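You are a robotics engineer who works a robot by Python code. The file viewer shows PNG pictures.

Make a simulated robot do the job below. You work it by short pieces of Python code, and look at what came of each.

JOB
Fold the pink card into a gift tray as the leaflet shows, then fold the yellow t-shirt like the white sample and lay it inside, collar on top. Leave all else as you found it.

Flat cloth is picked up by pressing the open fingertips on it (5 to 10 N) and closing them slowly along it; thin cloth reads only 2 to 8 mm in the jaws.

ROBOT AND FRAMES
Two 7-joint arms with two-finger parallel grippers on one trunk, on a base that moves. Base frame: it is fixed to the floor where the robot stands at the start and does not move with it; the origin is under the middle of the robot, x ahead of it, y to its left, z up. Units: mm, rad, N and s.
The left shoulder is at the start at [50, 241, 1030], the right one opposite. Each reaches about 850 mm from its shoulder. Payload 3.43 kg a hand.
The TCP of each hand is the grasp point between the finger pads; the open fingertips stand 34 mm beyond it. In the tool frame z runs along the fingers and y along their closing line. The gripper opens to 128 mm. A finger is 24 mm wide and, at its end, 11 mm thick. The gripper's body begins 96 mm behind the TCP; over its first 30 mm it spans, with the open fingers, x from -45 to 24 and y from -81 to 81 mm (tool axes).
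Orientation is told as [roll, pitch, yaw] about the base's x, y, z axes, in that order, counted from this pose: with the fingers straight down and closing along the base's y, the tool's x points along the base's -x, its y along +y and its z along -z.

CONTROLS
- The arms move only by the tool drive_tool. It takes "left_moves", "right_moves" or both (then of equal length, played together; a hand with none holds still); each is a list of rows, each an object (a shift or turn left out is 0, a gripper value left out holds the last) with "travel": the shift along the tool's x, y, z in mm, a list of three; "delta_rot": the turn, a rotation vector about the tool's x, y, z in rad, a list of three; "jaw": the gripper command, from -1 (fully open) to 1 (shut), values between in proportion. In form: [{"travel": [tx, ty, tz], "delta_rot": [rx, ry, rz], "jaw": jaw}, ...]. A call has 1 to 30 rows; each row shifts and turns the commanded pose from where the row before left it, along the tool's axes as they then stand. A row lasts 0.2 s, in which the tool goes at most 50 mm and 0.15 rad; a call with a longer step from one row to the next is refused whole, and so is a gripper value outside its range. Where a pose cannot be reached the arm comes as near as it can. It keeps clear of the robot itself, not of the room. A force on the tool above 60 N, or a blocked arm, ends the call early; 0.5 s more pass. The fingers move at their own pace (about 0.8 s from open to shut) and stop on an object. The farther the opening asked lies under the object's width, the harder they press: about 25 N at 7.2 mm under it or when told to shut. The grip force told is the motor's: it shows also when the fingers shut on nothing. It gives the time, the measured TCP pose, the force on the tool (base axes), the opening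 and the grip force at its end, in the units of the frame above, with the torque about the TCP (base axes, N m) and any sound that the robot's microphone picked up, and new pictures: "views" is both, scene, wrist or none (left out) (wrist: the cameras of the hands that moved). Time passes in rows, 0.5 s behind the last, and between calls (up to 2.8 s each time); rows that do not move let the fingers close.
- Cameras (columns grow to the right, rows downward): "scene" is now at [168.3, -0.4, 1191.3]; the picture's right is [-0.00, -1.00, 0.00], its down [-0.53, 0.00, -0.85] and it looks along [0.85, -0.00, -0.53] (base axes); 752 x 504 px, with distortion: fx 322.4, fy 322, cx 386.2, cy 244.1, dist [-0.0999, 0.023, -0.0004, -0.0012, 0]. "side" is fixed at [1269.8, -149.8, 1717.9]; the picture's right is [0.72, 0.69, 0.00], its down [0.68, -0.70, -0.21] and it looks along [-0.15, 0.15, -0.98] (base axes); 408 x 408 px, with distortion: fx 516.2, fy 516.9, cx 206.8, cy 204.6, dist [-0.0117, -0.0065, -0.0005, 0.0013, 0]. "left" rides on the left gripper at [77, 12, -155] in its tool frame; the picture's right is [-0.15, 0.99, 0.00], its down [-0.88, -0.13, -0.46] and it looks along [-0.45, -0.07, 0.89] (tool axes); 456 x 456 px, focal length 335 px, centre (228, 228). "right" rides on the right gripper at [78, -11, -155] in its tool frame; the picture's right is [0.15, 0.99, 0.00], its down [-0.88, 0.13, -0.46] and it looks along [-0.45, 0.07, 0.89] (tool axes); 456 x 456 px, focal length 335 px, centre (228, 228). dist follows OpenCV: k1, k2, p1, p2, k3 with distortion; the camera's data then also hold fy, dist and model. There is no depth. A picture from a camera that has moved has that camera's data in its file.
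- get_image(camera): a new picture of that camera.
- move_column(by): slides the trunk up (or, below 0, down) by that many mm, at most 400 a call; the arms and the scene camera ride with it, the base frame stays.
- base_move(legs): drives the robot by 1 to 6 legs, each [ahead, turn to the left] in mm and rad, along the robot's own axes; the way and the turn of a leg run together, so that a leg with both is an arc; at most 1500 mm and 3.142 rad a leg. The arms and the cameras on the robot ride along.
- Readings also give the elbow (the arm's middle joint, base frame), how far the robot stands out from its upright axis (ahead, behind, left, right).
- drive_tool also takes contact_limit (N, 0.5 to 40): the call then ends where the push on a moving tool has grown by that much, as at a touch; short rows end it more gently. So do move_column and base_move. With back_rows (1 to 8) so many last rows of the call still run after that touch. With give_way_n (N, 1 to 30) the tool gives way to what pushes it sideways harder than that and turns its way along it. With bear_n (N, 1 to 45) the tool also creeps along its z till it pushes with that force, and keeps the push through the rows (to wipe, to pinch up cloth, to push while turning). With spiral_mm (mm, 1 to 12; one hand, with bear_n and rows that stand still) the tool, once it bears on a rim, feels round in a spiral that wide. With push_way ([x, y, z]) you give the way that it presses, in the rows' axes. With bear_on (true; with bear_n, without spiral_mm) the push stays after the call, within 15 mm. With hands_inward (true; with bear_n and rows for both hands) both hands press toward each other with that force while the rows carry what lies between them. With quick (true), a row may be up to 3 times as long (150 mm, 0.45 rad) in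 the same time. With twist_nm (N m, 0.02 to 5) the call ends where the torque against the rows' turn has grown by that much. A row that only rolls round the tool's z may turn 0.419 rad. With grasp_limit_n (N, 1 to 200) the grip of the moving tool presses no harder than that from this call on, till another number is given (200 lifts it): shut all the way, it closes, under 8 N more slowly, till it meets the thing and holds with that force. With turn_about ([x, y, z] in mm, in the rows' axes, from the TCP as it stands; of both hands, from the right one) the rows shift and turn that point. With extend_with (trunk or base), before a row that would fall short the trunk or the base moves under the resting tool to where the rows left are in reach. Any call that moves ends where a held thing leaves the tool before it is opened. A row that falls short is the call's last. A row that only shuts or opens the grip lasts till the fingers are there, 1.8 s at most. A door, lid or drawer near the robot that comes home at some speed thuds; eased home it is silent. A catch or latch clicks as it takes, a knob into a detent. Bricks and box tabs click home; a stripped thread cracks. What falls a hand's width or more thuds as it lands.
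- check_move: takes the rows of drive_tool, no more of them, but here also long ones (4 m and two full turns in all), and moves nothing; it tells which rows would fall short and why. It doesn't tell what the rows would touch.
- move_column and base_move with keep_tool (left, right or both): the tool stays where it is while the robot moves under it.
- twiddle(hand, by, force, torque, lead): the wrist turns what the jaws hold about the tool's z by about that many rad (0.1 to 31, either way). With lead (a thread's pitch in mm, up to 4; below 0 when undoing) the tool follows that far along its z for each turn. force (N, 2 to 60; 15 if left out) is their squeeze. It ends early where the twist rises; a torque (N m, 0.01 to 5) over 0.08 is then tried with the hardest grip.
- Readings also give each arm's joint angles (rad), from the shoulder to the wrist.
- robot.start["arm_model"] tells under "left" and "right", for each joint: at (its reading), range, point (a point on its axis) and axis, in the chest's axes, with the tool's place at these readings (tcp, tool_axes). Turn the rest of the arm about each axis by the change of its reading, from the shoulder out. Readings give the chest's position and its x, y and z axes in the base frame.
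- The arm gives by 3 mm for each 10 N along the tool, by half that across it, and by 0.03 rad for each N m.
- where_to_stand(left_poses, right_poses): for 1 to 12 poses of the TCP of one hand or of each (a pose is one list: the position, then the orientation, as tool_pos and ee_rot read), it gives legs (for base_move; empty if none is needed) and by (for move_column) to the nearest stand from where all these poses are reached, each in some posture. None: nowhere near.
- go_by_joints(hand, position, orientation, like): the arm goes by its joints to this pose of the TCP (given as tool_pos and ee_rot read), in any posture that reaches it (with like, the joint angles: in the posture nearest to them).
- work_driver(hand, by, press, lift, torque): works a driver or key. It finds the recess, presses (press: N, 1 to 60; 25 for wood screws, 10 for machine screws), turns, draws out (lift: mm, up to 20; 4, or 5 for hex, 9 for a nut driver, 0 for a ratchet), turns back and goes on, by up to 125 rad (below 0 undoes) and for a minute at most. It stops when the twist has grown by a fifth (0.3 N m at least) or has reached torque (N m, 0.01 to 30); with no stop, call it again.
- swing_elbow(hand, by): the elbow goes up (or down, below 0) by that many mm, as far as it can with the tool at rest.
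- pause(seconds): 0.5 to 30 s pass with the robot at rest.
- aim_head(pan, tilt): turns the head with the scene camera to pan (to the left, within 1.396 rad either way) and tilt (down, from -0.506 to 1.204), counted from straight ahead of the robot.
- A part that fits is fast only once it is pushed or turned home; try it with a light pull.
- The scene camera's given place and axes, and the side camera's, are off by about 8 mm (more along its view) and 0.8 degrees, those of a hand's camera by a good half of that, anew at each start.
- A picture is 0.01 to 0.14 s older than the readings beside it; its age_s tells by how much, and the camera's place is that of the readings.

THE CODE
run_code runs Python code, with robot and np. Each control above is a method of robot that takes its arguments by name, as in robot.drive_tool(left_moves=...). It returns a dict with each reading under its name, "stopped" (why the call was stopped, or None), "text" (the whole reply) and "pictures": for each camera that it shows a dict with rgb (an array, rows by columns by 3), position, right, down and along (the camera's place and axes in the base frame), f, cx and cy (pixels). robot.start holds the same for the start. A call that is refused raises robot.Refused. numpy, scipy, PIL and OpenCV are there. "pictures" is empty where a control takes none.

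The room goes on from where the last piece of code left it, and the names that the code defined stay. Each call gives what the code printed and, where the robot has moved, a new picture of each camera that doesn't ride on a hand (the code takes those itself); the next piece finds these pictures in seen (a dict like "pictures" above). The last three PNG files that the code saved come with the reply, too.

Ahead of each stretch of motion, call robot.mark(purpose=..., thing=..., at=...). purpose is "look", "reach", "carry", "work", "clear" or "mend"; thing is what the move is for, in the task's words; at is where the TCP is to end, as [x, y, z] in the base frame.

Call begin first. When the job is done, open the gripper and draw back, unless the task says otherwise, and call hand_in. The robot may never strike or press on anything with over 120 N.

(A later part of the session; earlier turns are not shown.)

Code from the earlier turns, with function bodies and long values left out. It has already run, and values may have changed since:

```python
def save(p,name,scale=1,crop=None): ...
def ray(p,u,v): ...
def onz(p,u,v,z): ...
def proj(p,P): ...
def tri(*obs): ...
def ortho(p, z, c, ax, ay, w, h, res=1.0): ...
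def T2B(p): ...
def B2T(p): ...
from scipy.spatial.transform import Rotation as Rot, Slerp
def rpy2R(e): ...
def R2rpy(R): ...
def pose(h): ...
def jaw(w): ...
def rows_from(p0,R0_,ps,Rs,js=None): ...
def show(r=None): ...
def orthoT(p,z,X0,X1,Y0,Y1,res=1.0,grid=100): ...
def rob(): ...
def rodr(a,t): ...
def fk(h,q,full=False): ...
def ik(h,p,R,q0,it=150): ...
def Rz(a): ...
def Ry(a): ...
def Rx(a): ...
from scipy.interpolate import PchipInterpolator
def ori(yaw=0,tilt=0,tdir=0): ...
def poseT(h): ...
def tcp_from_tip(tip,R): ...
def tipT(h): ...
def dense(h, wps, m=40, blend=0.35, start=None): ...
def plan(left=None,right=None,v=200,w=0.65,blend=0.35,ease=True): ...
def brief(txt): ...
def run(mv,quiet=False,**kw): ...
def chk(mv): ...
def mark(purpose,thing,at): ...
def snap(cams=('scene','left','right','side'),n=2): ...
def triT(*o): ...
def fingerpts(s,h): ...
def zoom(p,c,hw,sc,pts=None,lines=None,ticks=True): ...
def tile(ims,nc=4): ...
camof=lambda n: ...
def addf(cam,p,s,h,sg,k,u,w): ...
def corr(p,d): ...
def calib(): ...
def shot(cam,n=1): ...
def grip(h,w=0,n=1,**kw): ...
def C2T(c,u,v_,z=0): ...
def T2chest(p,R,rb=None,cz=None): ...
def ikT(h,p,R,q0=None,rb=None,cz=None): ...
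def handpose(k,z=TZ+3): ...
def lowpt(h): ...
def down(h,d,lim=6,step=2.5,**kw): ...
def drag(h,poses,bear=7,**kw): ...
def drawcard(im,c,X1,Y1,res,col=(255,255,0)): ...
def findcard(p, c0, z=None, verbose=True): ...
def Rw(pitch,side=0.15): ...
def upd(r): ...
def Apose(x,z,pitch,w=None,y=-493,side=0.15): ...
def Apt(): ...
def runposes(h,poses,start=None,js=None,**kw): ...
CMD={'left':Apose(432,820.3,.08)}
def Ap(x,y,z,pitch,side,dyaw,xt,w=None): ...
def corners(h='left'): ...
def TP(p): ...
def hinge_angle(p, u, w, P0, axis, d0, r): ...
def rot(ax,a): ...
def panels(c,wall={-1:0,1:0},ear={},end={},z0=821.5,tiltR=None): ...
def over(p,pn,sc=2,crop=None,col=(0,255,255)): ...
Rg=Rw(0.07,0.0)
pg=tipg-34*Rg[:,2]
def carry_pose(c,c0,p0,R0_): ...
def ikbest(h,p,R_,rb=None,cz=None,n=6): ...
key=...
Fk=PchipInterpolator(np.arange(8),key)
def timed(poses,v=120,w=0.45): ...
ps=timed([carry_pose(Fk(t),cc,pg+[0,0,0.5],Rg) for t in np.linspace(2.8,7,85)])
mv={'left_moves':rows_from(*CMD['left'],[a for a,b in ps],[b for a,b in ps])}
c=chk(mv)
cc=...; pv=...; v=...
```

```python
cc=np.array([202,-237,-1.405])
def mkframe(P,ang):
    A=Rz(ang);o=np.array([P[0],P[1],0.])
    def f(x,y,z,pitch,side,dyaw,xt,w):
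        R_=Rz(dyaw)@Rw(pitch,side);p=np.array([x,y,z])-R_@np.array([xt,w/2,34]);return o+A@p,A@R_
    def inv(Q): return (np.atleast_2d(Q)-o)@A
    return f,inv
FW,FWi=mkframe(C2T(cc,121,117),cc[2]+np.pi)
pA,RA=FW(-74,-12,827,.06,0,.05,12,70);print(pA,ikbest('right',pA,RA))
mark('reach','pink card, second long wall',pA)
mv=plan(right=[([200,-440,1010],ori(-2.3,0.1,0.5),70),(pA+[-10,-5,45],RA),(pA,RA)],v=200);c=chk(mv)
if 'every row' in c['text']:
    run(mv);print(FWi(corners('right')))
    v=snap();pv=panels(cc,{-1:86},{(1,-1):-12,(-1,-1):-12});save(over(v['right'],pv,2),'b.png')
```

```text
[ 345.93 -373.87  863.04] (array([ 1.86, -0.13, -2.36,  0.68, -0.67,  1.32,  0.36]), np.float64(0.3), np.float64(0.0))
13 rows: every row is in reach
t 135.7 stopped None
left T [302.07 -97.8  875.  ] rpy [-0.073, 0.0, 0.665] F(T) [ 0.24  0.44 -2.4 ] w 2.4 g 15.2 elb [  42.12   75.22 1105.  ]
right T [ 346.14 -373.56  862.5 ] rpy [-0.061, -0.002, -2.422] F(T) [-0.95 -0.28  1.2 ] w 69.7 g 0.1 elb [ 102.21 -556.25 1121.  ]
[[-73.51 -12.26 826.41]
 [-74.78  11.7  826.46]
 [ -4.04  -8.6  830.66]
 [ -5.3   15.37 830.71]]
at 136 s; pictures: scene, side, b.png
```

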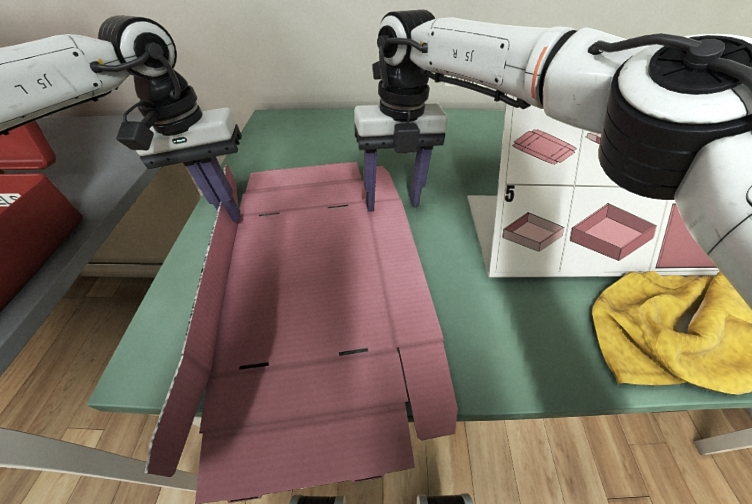

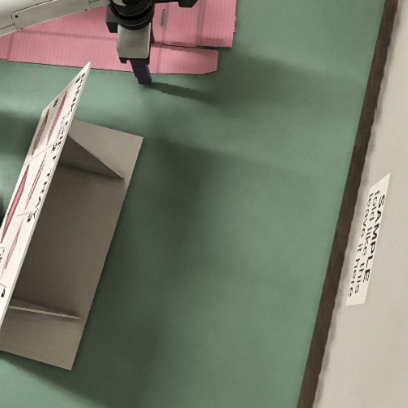

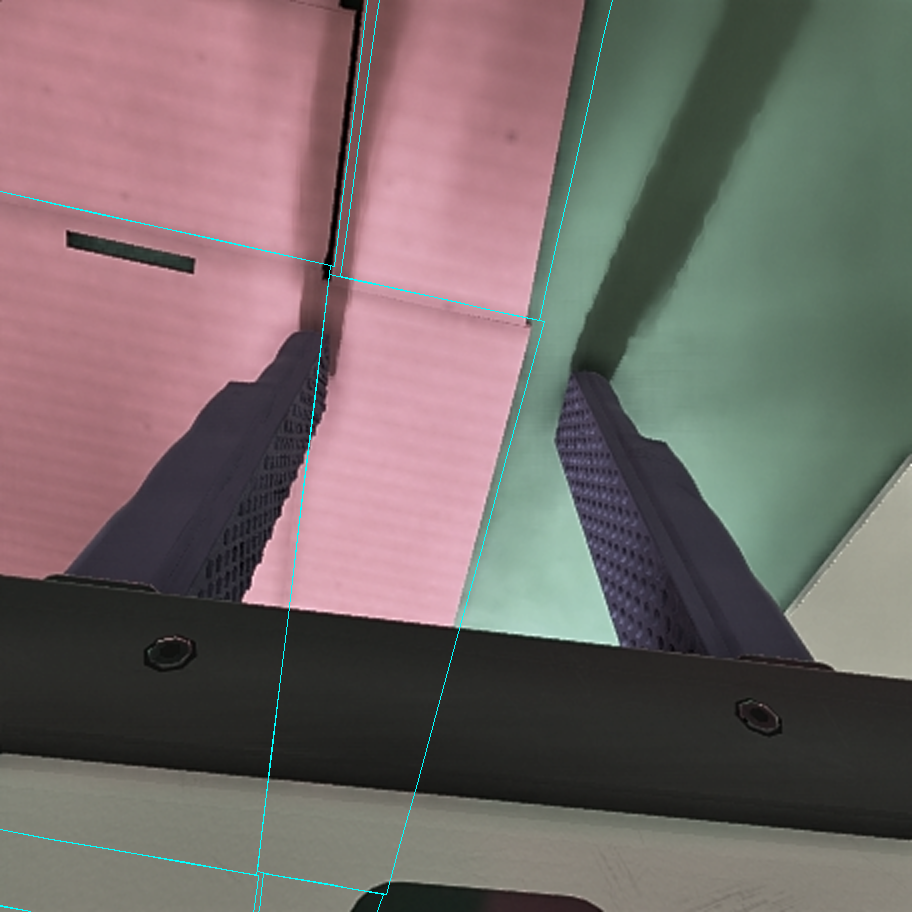

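```python
for u,w in[(528,326),(456,625),(327,275),(291,600)]:print(FWi(B2T(onz(v['right'],u/2-.25,w/2-.25,823))))
seq=[(-71,823),(-68,820.6),(-65,820),(-62,820),(-59,820),(-56,820),(-53.5,820)]
ps=[FW(x,-12,z,.06,0,.05,12,70) for x,z in seq]
mark('work','pink card, second long wall',ps[-1][0])
r=runposes('right',ps);CMD['right']=ps[-1];print(FWi(corners('right')))
```

```text
[[-58.75 -21.01 823.  ]]
[[-61.33  92.53 823.  ]]
[[  0.35 -22.84 823.  ]]
[[ -0.77  95.93 823.  ]]
t 137.6 stopped None
left T [301.8  -95.37 874.8 ] rpy [-0.063, 0.0, 0.665] F(T) [ 0.3   5.54 -1.2 ] w 2.4 g 14.8 elb [  42.12   75.22 1106.  ]
right T [ 342.9  -356.16  856.7 ] rpy [-0.052, 0.003, -2.426] F(T) [ 0.97 -5.09  1.1 ] w 70.4 g 1.6 elb [ 100.08 -541.4  1116.  ]
[[-56.53 -12.02 820.95]
 [-57.7   11.95 820.88]
 [ 13.69  -8.58 824.61]
 [ 12.52  15.39 824.54]]
at 138 s; pictures: scene, side
```

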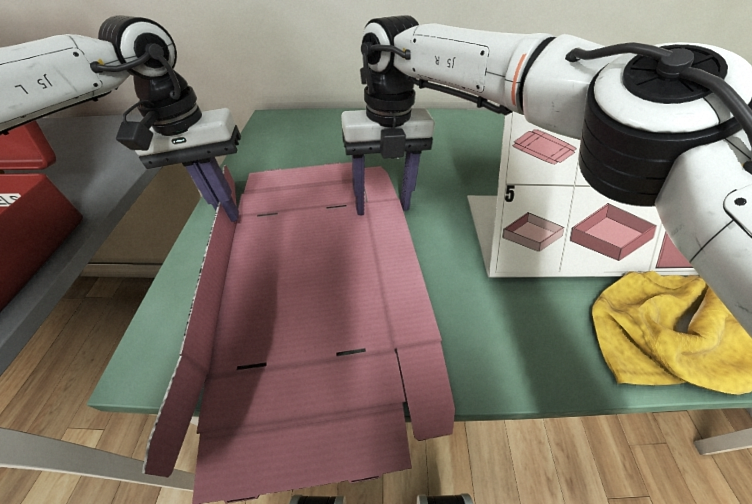

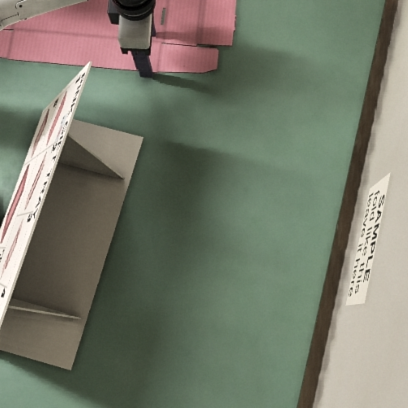

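```python
ps=[FW(x,-12,z,t,0,.05,12,70) for x,z,t in[(-52,820.5,.06),(-51.5,823,.045),(-51.5,826.5,.03),(-51.5,830,.02),(-51.5,833,.02)]]
ps+=[FW(-51.5,-12,833,t,sd,dy,12,70) for t,sd,dy in[(.035,.04,.05),(.06,.11,.05),(.085,.18,.05),(.11,.25,.05),(.13,.31,.04),(.145,.35,.015),(.145,.35,-.015)]]
r=runposes('right',ps,start=CMD['right']);CMD['right']=ps[-1];print(FWi(corners('right')))
v=snap();save(v['right'],'a.png',2);save(zoom(v['scene'],(400,215),55,8),'b.png')
```

```text
t 140.3 stopped None
left T [301.88 -94.61 874.9 ] rpy [-0.059, 0.0, 0.665] F(T) [ 0.39  6.74 -1.  ] w 2.4 g 15.4 elb [  41.64   74.34 1106.  ]
right T [ 333.92 -357.97  865.  ] rpy [-0.14, 0.347, -2.543] F(T) [ 0.87 -6.75  1.5 ] w 70.8 g 3.0 elb [  89.16 -630.05 1176.  ]
[[-55.99 -11.44 832.77]
 [-54.45  11.08 824.61]
 [ 14.18 -12.87 842.07]
 [ 15.72   9.65 833.9 ]]
at 140 s; pictures: scene, side, a.png, b.png
```

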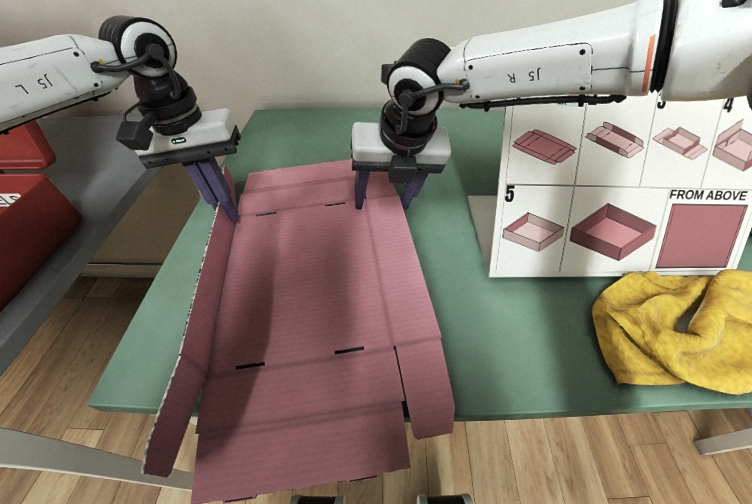

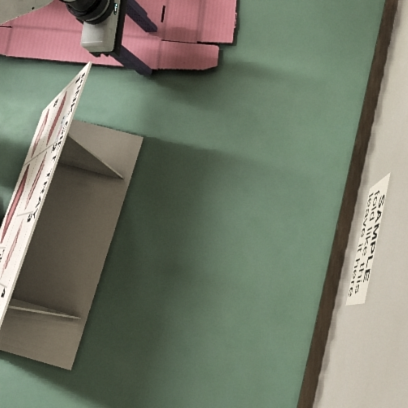

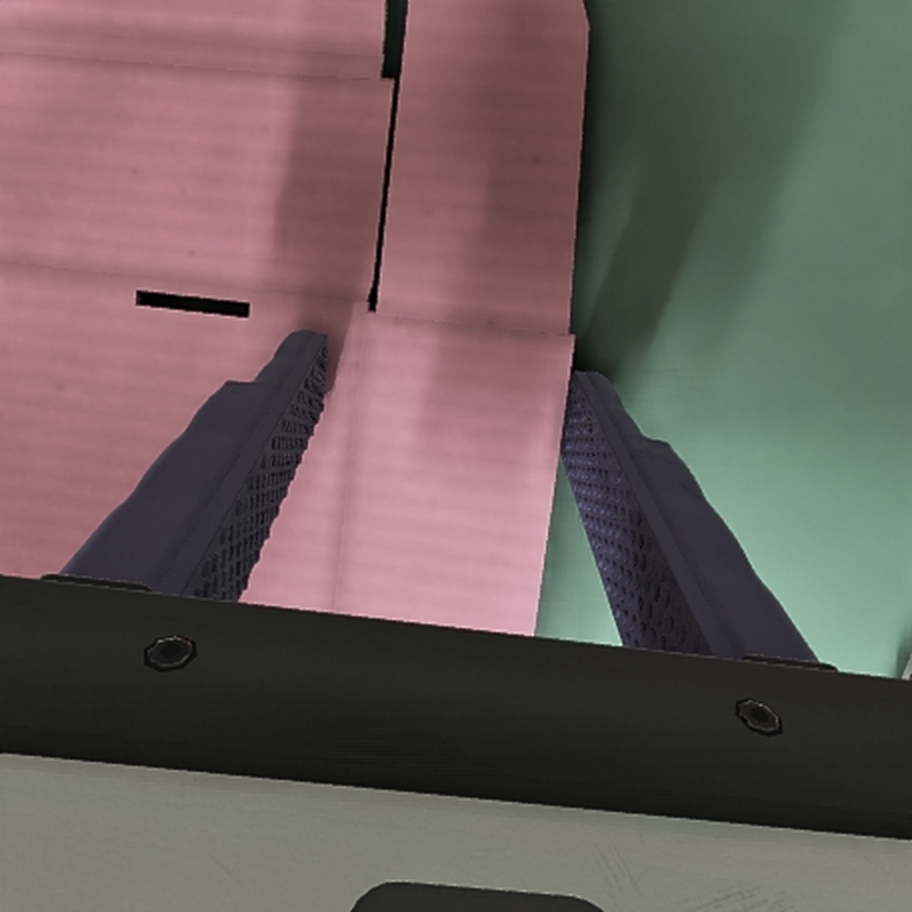

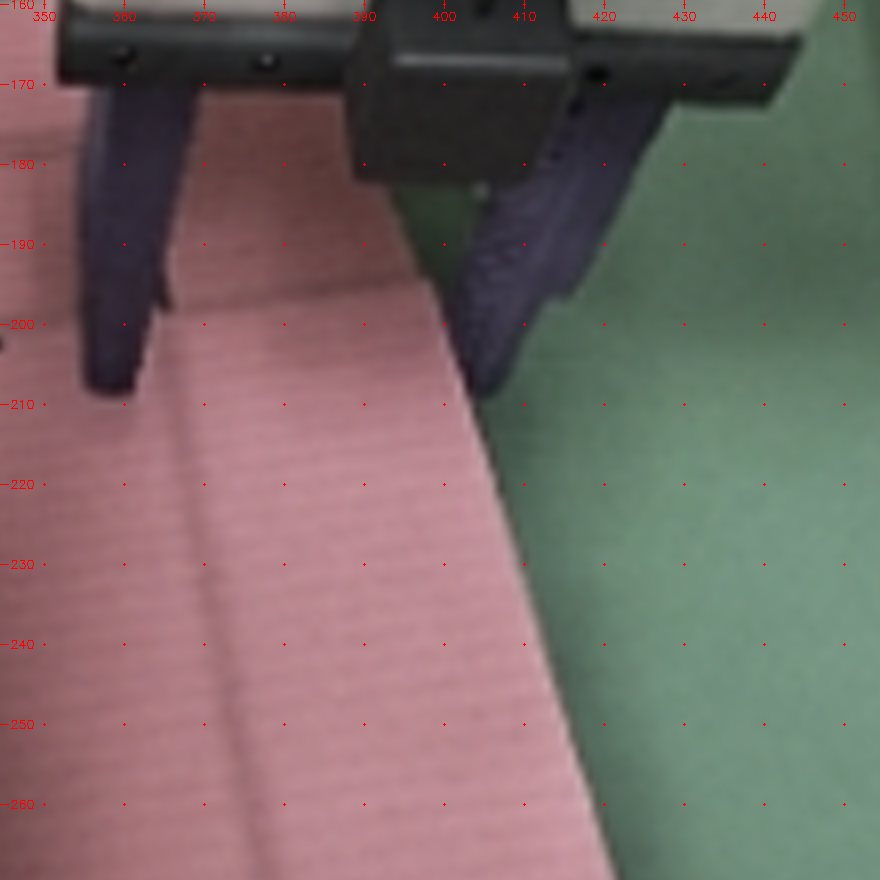

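```python
seq=[(-50,826.5,.10),(-49.5,829,.05),(-48,831.5,.01),(-46,833.5,-.02),(-43,836,-.03),(-40,839,-.02),(-37.5,842.5,.02),(-35,846,.06),(-32,849.5,.1),(-28,852.5,.1),(-23,855,.1),(-17,856.5,.1)]
ps=[FW(x,10.5,z,t,.35,-.01,-12,70) for x,z,t in seq]
r=runposes('right',ps,start=CMD['right']);CMD['right']=ps[-1];print(FWi(corners('right')))
v=snap();save(v['right'],'a.png',2)
```

```text
t 143.7 stopped None
left T [300.8  -86.38 875.1 ] rpy [-0.023, 0.002, 0.67] F(T) [-1.21 22.78  0.1 ] w 9.5 g 16.9 elb [  42.52   73.86 1108.  ]
right T [ 331.16 -333.66  896.2 ] rpy [-0.061, 0.349, -2.522] F(T) [  2.78 -23.87   3.9 ] w 74.1 g 11.4 elb [  86.82 -596.85 1190.  ]
[[-35.64 -12.42 866.29]
 [-34.57  10.11 858.08]
 [ 38.32 -14.37 870.54]
 [ 39.38   8.16 862.33]]
at 144 s; pictures: scene, side, a.png
```

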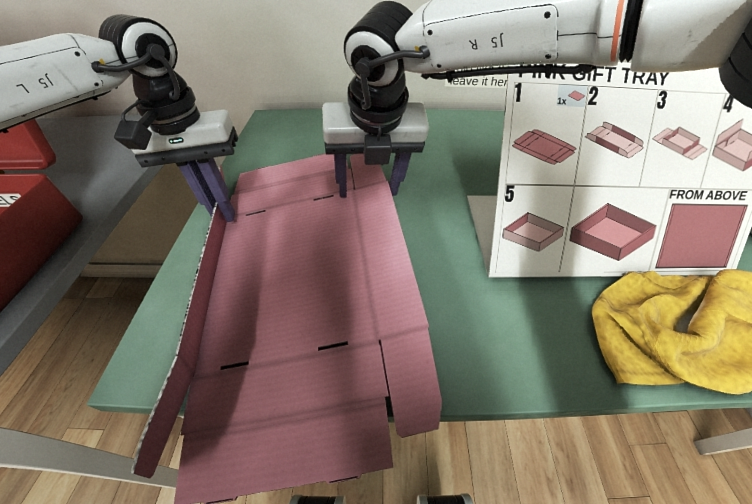

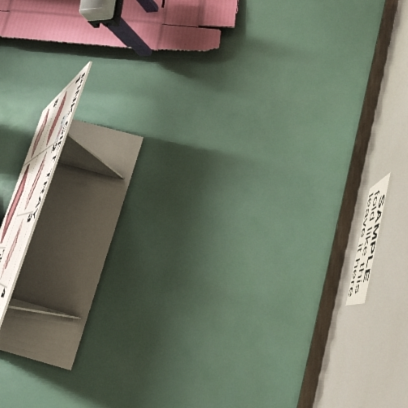

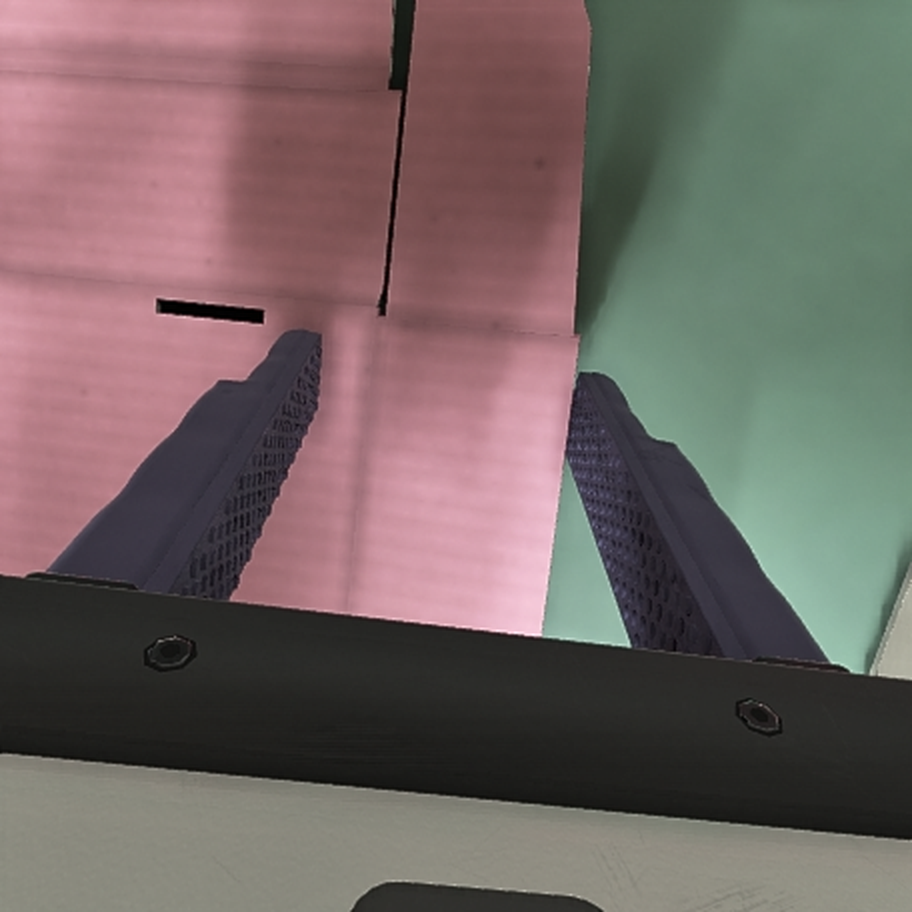

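```python
seq=[(-19,856.5,.06),(-21,856.5,.01),(-22.5,856.5,-.04),(-23.5,856.5,-.09),(-24,856.5,-.13),(-24,856.5,-.17)]
ps=[FW(x,10.5,z,t,.35,-.01,-12,70) for x,z,t in seq]
mv={'right_moves':rows_from(*CMD['right'],[a for a,b in ps],[b for a,b in ps])};c=chk(mv)
if 'every row' in c['text']:
    r=run(mv);CMD['right']=ps[-1];print(FWi(corners('right')))
    v=snap();save(np.hstack([v['left']['rgb'],v['right']['rgb']]),'a.png',1.7)
```

```text
6 rows: every row is in reach
t 145.4 stopped None
left T [300.67 -87.45 875.  ] rpy [-0.031, 0.002, 0.668] F(T) [-1.21 20.27  0.7 ] w 10.3 g 17.1 elb [  41.64   74.34 1107.  ]
right T [ 329.79 -327.21  887.6 ] rpy [0.197, 0.345, -2.433] F(T) [  1.06 -17.22   3.6 ] w 72.8 g 8.1 elb [  81.41 -538.02 1187.  ]
[[-34.53 -12.06 866.99]
 [-35.48  10.5  858.87]
 [ 37.   -13.89 853.58]
 [ 36.05   8.67 845.46]]
at 145 s; pictures: scene, side, a.png
```

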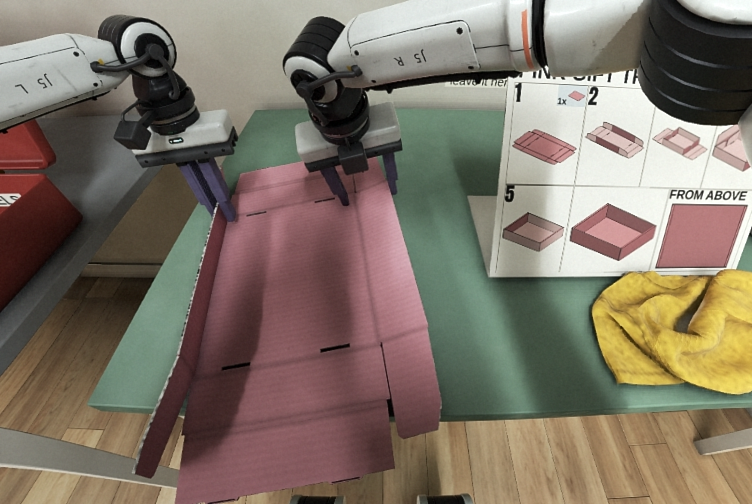

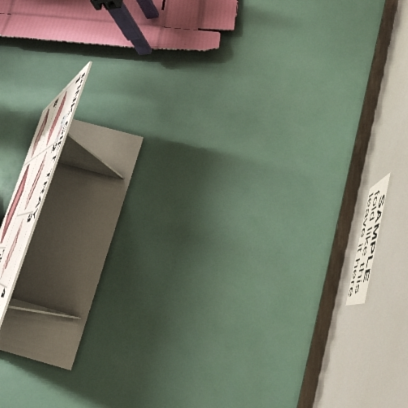

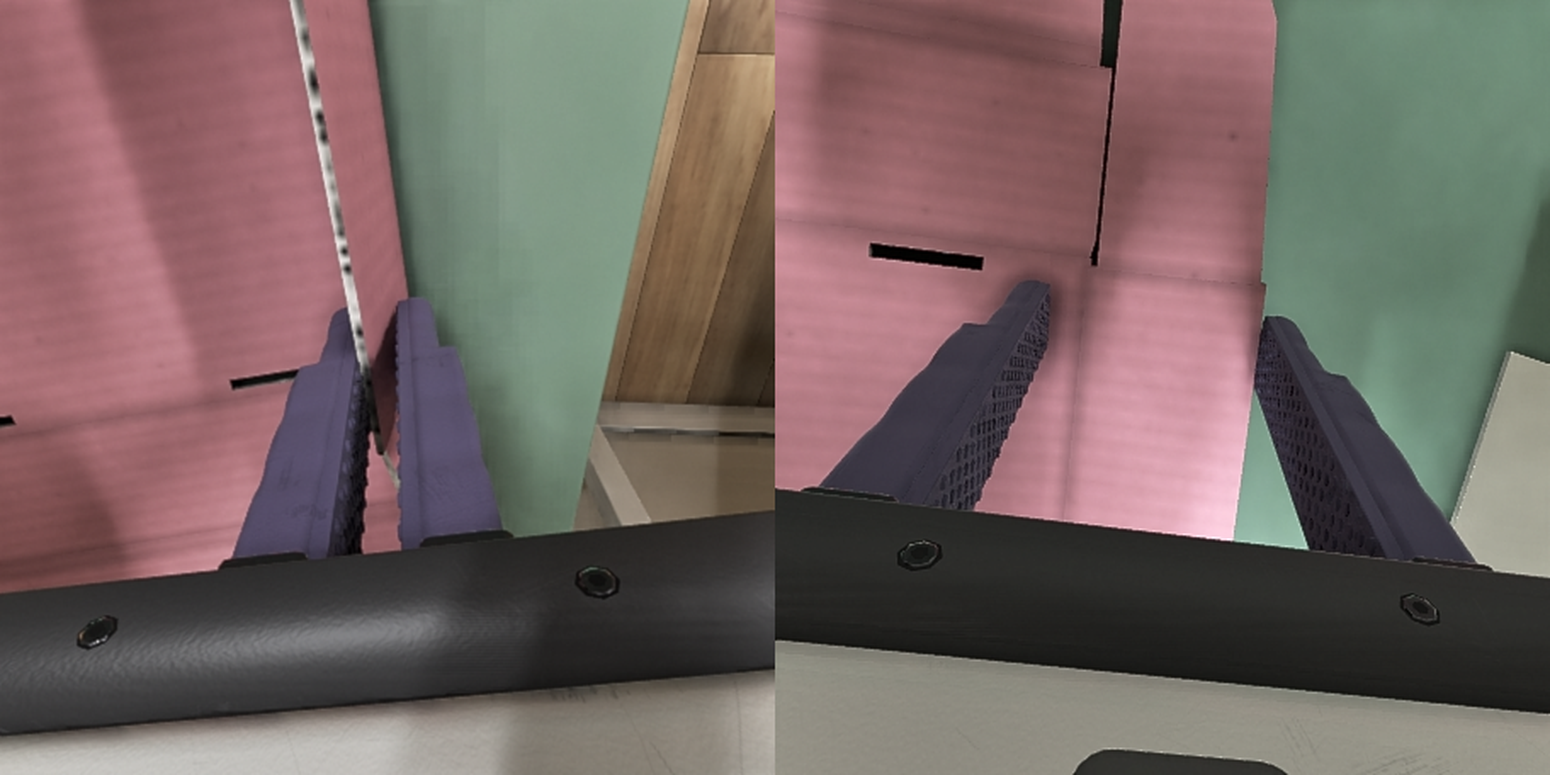

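```python
seq=[(-24,856.5,-.21),(-24,856,-.25),(-24,855.5,-.29),(-24,855,-.32)]
ps=[FW(x,10.5,z,t,.35,-.01,-12,70) for x,z,t in seq]
mv={'right_moves':rows_from(*CMD['right'],[a for a,b in ps],[b for a,b in ps])};c=chk(mv)
if 'every row' in c['text']:
    r=run(mv);CMD['right']=ps[-1];print(FWi(corners('right')))
    v=snap();save(np.hstack([v['left']['rgb'],v['right']['rgb']]),'a.png',1.7)
```

```text
4 rows: every row is in reach
t 146.7 stopped None
left T [300.85 -89.61 875.1 ] rpy [-0.038, 0.0, 0.672] F(T) [-0.81 16.63  0.6 ] w 9.0 g 14.1 elb [  41.64   74.34 1107.  ]
right T [ 329.06 -321.68  879.4 ] rpy [0.358, 0.333, -2.377] F(T) [ -0.17 -13.02   1.4 ] w 72.4 g 6.5 elb [  80.83 -505.78 1165.  ]
[[-31.36 -12.33 865.22]
 [-33.58  10.24 857.37]
 [ 36.93 -13.97 841.24]
 [ 34.72   8.61 833.39]]
at 147 s; pictures: scene, side, a.png
```

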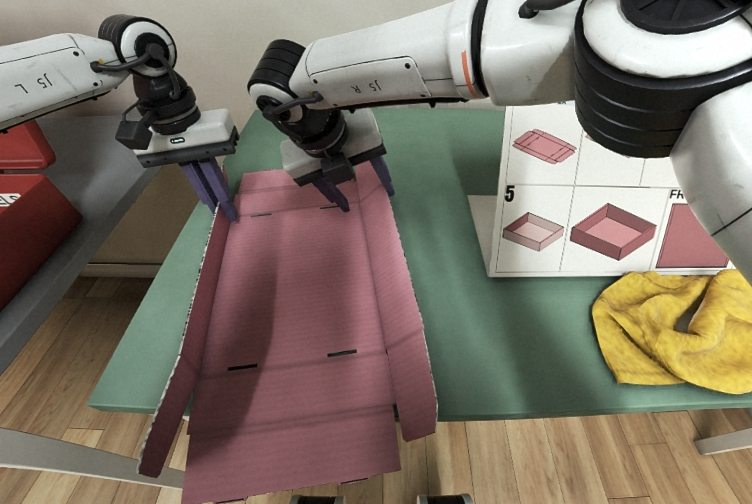

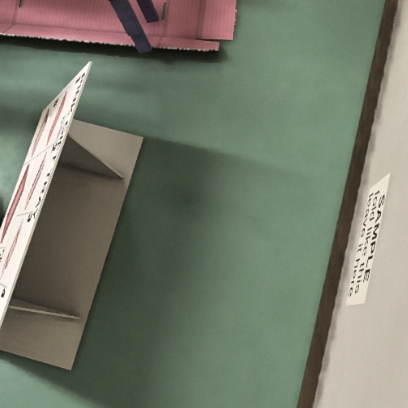

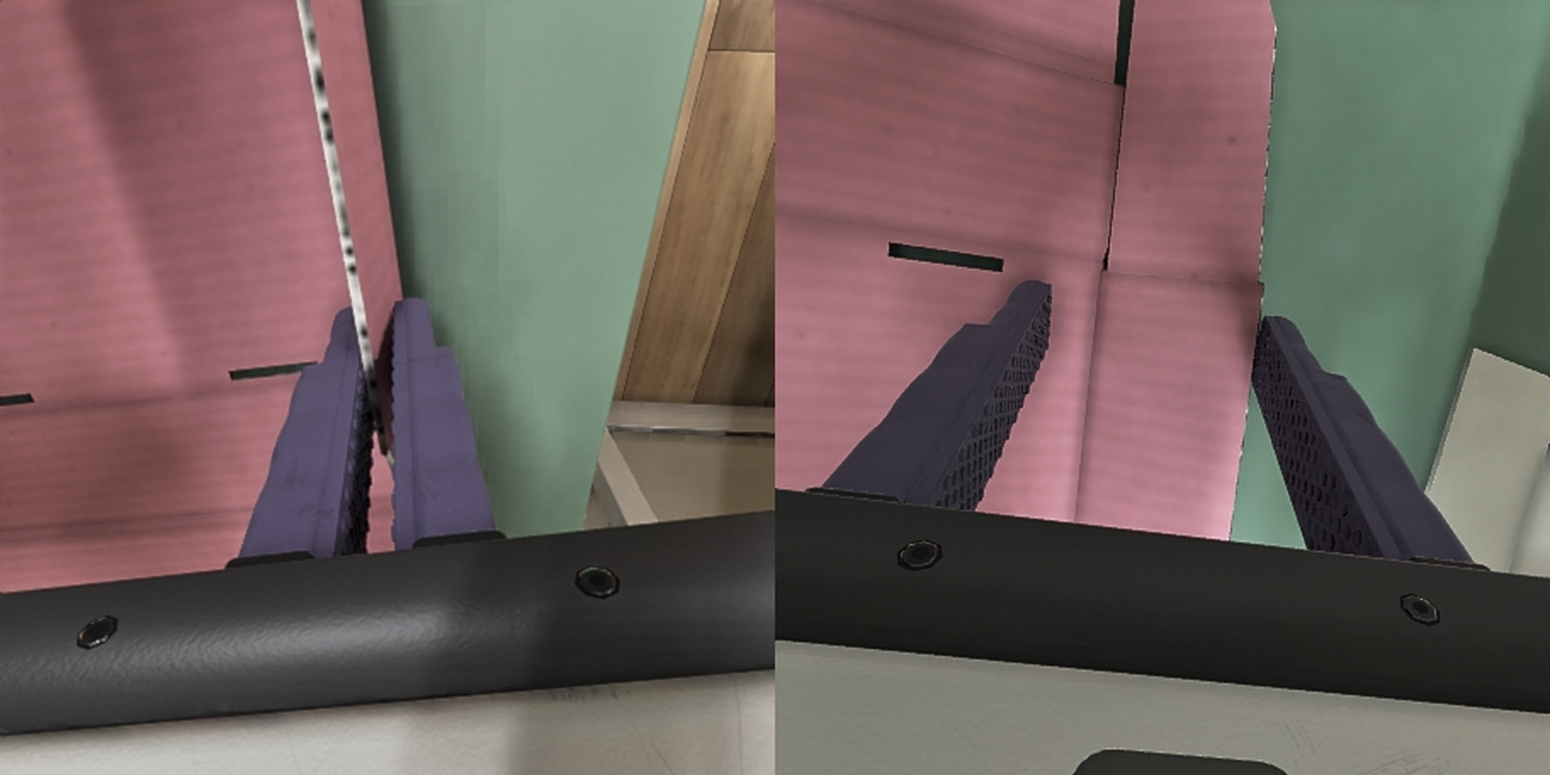

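```python
seq=[(-24,857,-.24),(-22.5,858.5,-.14),(-20,859.5,-.04),(-15,860,.05),(-8,860,.1),(1,860.5,.12),(12,861,.2),(23,860.5,.3),(32,858.5,.38),(37,856,.42)]
ps=[FW(x,8,z,t,.33,-.01,-12,70) for x,z,t in seq]
mv={'right_moves':rows_from(*CMD['right'],[a for a,b in ps],[b for a,b in ps])};c=chk(mv)
if 'every row' in c['text']:
    r=run(mv);CMD['right']=ps[-1];print(FWi(corners('right')))
    v=snap(n=1)
    pv=panels(cc+[-1,6,0],{-1:88,1:125},{(1,-1):-12,(-1,-1):-12})
    save(np.hstack([over(v['left'],pv,1.7),over(v['right'],pv,1.7)]),'a.png');save(over(v['scene'],pv,3,(100,120,480,504)),'b.png')
```

```text
10 rows: every row is in reach
t 149.4 stopped None
left T [302.04 -93.9  874.9 ] rpy [-0.054, -0.003, 0.668] F(T) [1.24 8.1  0.4 ] w 2.6 g 14.3 elb [  41.64   74.34 1106.  ]
right T [ 324.59 -284.23  903.1 ] rpy [-0.421, 0.304, -2.627] F(T) [ 0.93 -7.46  1.3 ] w 70.8 g 3.1 elb [  97.62 -631.26 1145.  ]
[[ 28.18 -14.11 863.28]
 [ 31.65   8.53 856.1 ]
 [ 93.37 -15.34 890.89]
 [ 96.84   7.29 883.7 ]]
at 149 s; pictures: scene, side, a.png, b.png
```

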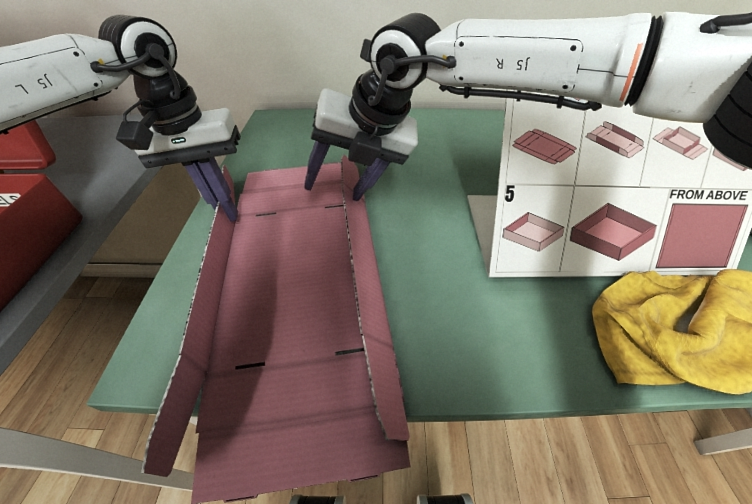

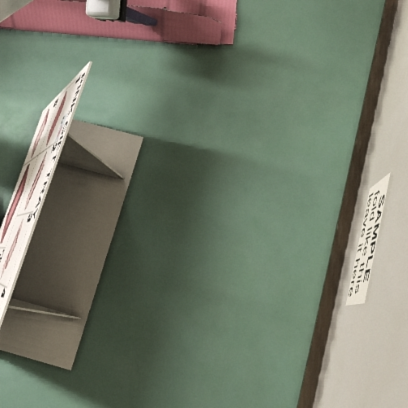

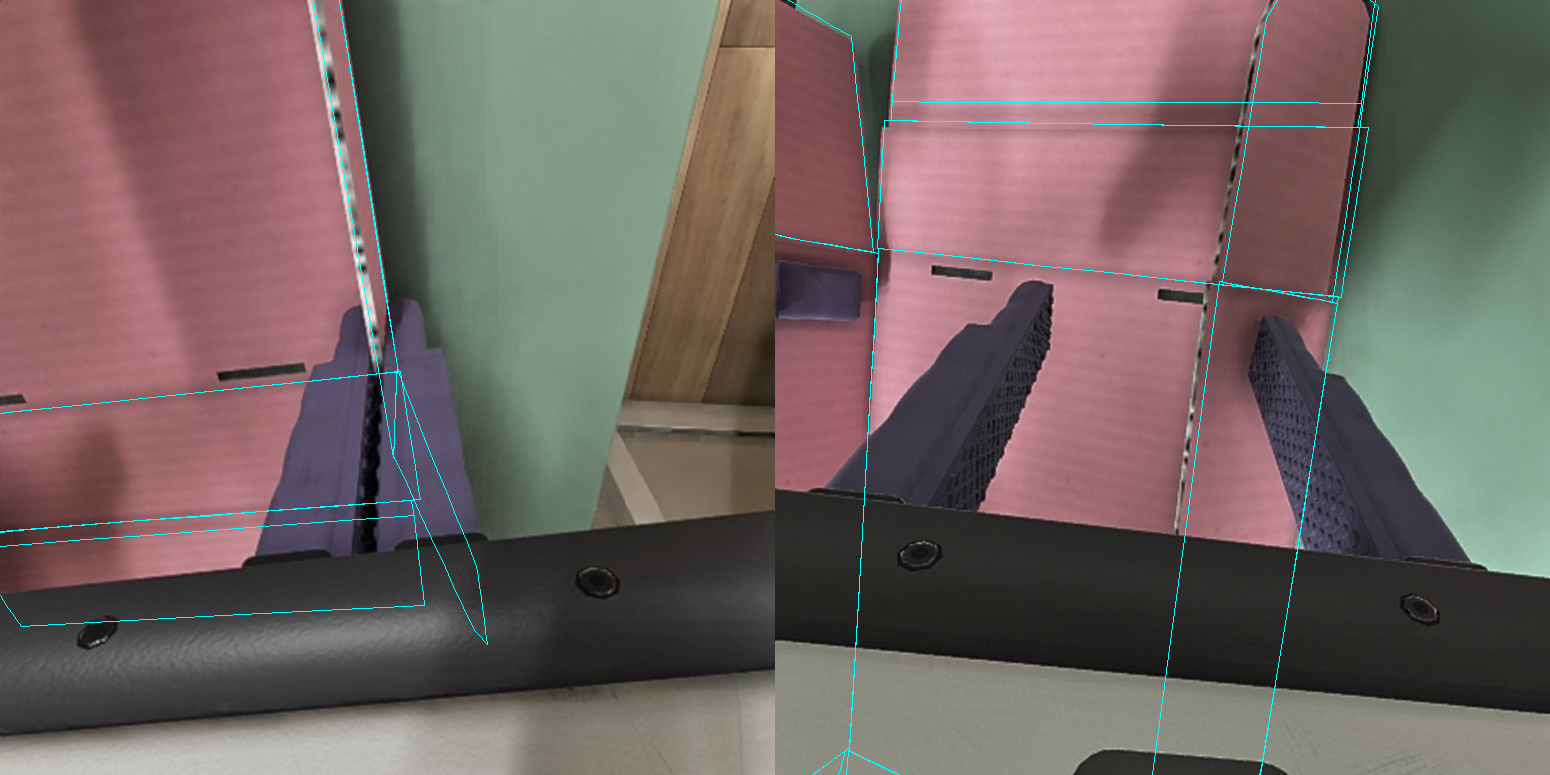

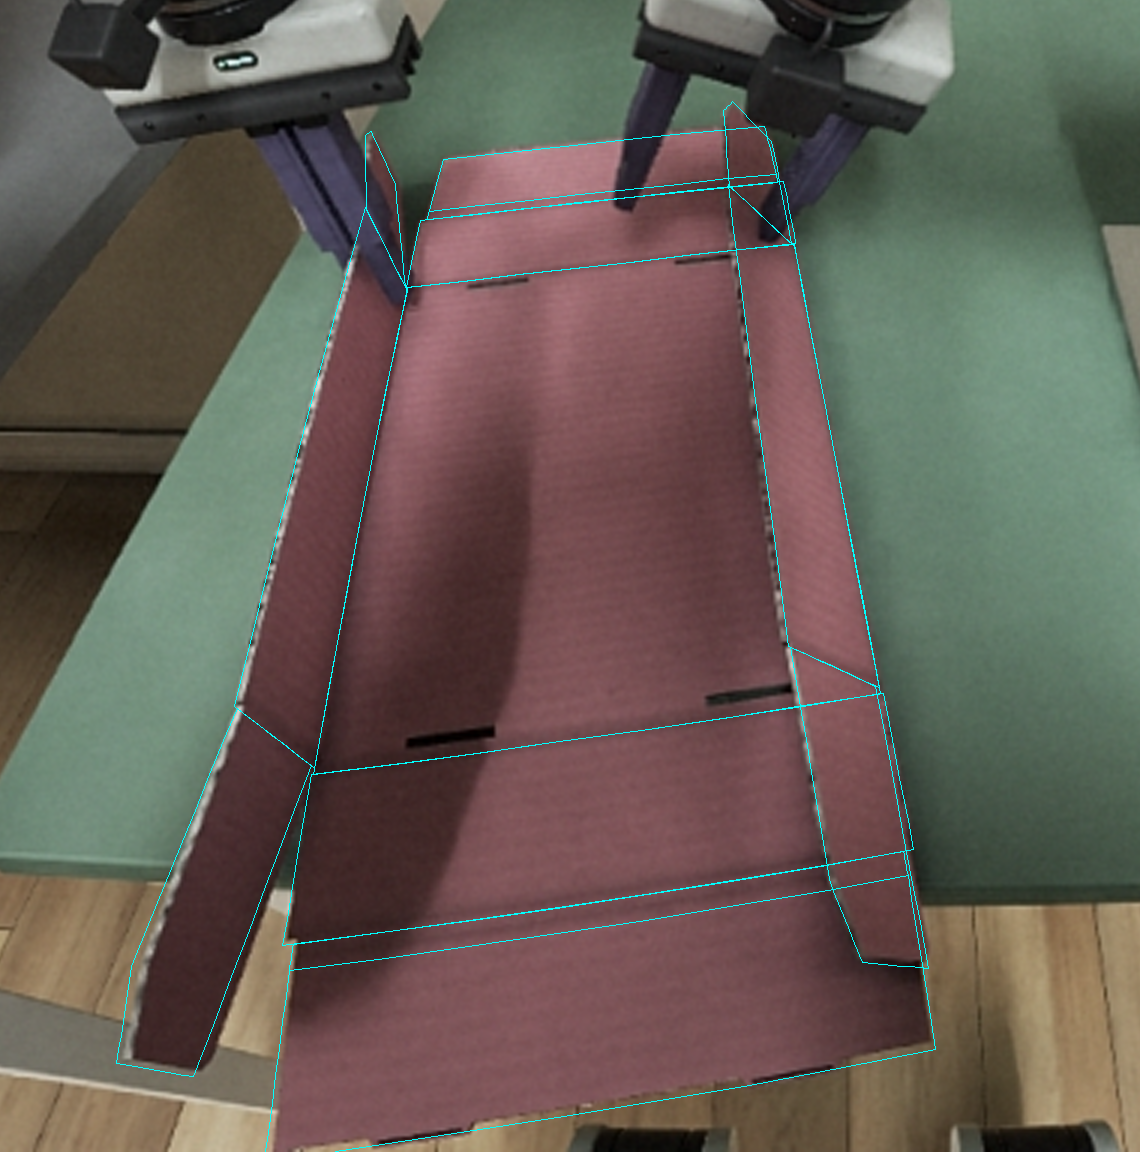

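```python
ps=[FW(x,8,z,.42,.33,-.01,-12,70) for x,z in[(41,853.5),(44.5,851),(46.5,849)]]
r=runposes('right',ps,start=CMD['right']);CMD['right']=ps[-1];print(FWi(corners('right')))
a=snap(n=1)
r=upd(robot.pause(seconds=3));show()
ps=[FW(x,8,z,t,.33,-.01,-12,70) for x,z,t in[(40,854,.42),(28,859,.38),(12,861,.3),(-5,860,.2),(-18,858,.12),(-24,857,.1)]]
r=runposes('right',ps,start=CMD['right']);CMD['right']=ps[-1];print(FWi(corners('right')))
v=snap(n=1)
pa=panels(cc+[-1,7,0],{-1:88,1:140},{(1,-1):-12,(-1,-1):-12});pv=panels(cc,{-1:87,1:80},{(1,-1):-12,(-1,-1):-12})
save(np.hstack([over(a['right'],pa,1.7),over(v['right'],pv,1.7)]),'a.png');save(np.hstack([over(a['scene'],pa,2.2,(100,120,480,504)),over(v['scene'],pv,2.2,(100,120,480,504))]),'b.png')
```

```text
t 150.3 stopped None
left T [301.9  -93.94 874.9 ] rpy [-0.054, -0.004, 0.67] F(T) [1.66 8.44 0.1 ] w 2.6 g 14.1 elb [  42.52   73.86 1106.  ]
right T [ 323.54 -276.58  898.9 ] rpy [-0.417, 0.309, -2.622] F(T) [  1.07 -11.99   6.8 ] w 71.1 g 3.5 elb [  98.35 -623.68 1144.  ]
[[ 35.67 -14.58 859.22]
 [ 39.02   8.03 851.92]
 [101.25 -15.45 886.65]
 [104.61   7.16 879.35]]
t 153.8 stopped None
left T [301.9  -93.94 874.9 ] rpy [-0.054, -0.004, 0.67] F(T) [1.3  8.41 0.3 ] w 2.6 g 13.9 elb [  41.64   74.34 1106.  ]
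right T [ 323.35 -275.68  897.8 ] rpy [-0.421, 0.309, -2.621] F(T) [  1.43 -10.7    4.7 ] w 71.1 g 3.2 elb [  98.35 -623.68 1143.  ]
left_mean force [-2.75, 8.11, 0.2]
right_mean force [6.42, -9.1, 5.04]
t 155.4 stopped None
left T [302.15 -98.07 874.9 ] rpy [-0.073, -0.004, 0.667] F(T) [ 1.82  0.83 -0.1 ] w 2.4 g 13.3 elb [  42.12   75.22 1105.  ]
right T [ 331.75 -327.37  896.9 ] rpy [-0.105, 0.328, -2.526] F(T) [ 0.66  0.78 -0.3 ] w 70.4 g 0.1 elb [  94.07 -606.52 1168.  ]
[[-26.15 -13.86 865.26]
 [-24.98   8.83 857.53]
 [ 43.9  -15.07 872.25]
 [ 45.06   7.62 864.52]]
at 155 s; pictures: scene, side, a.png, b.png
```

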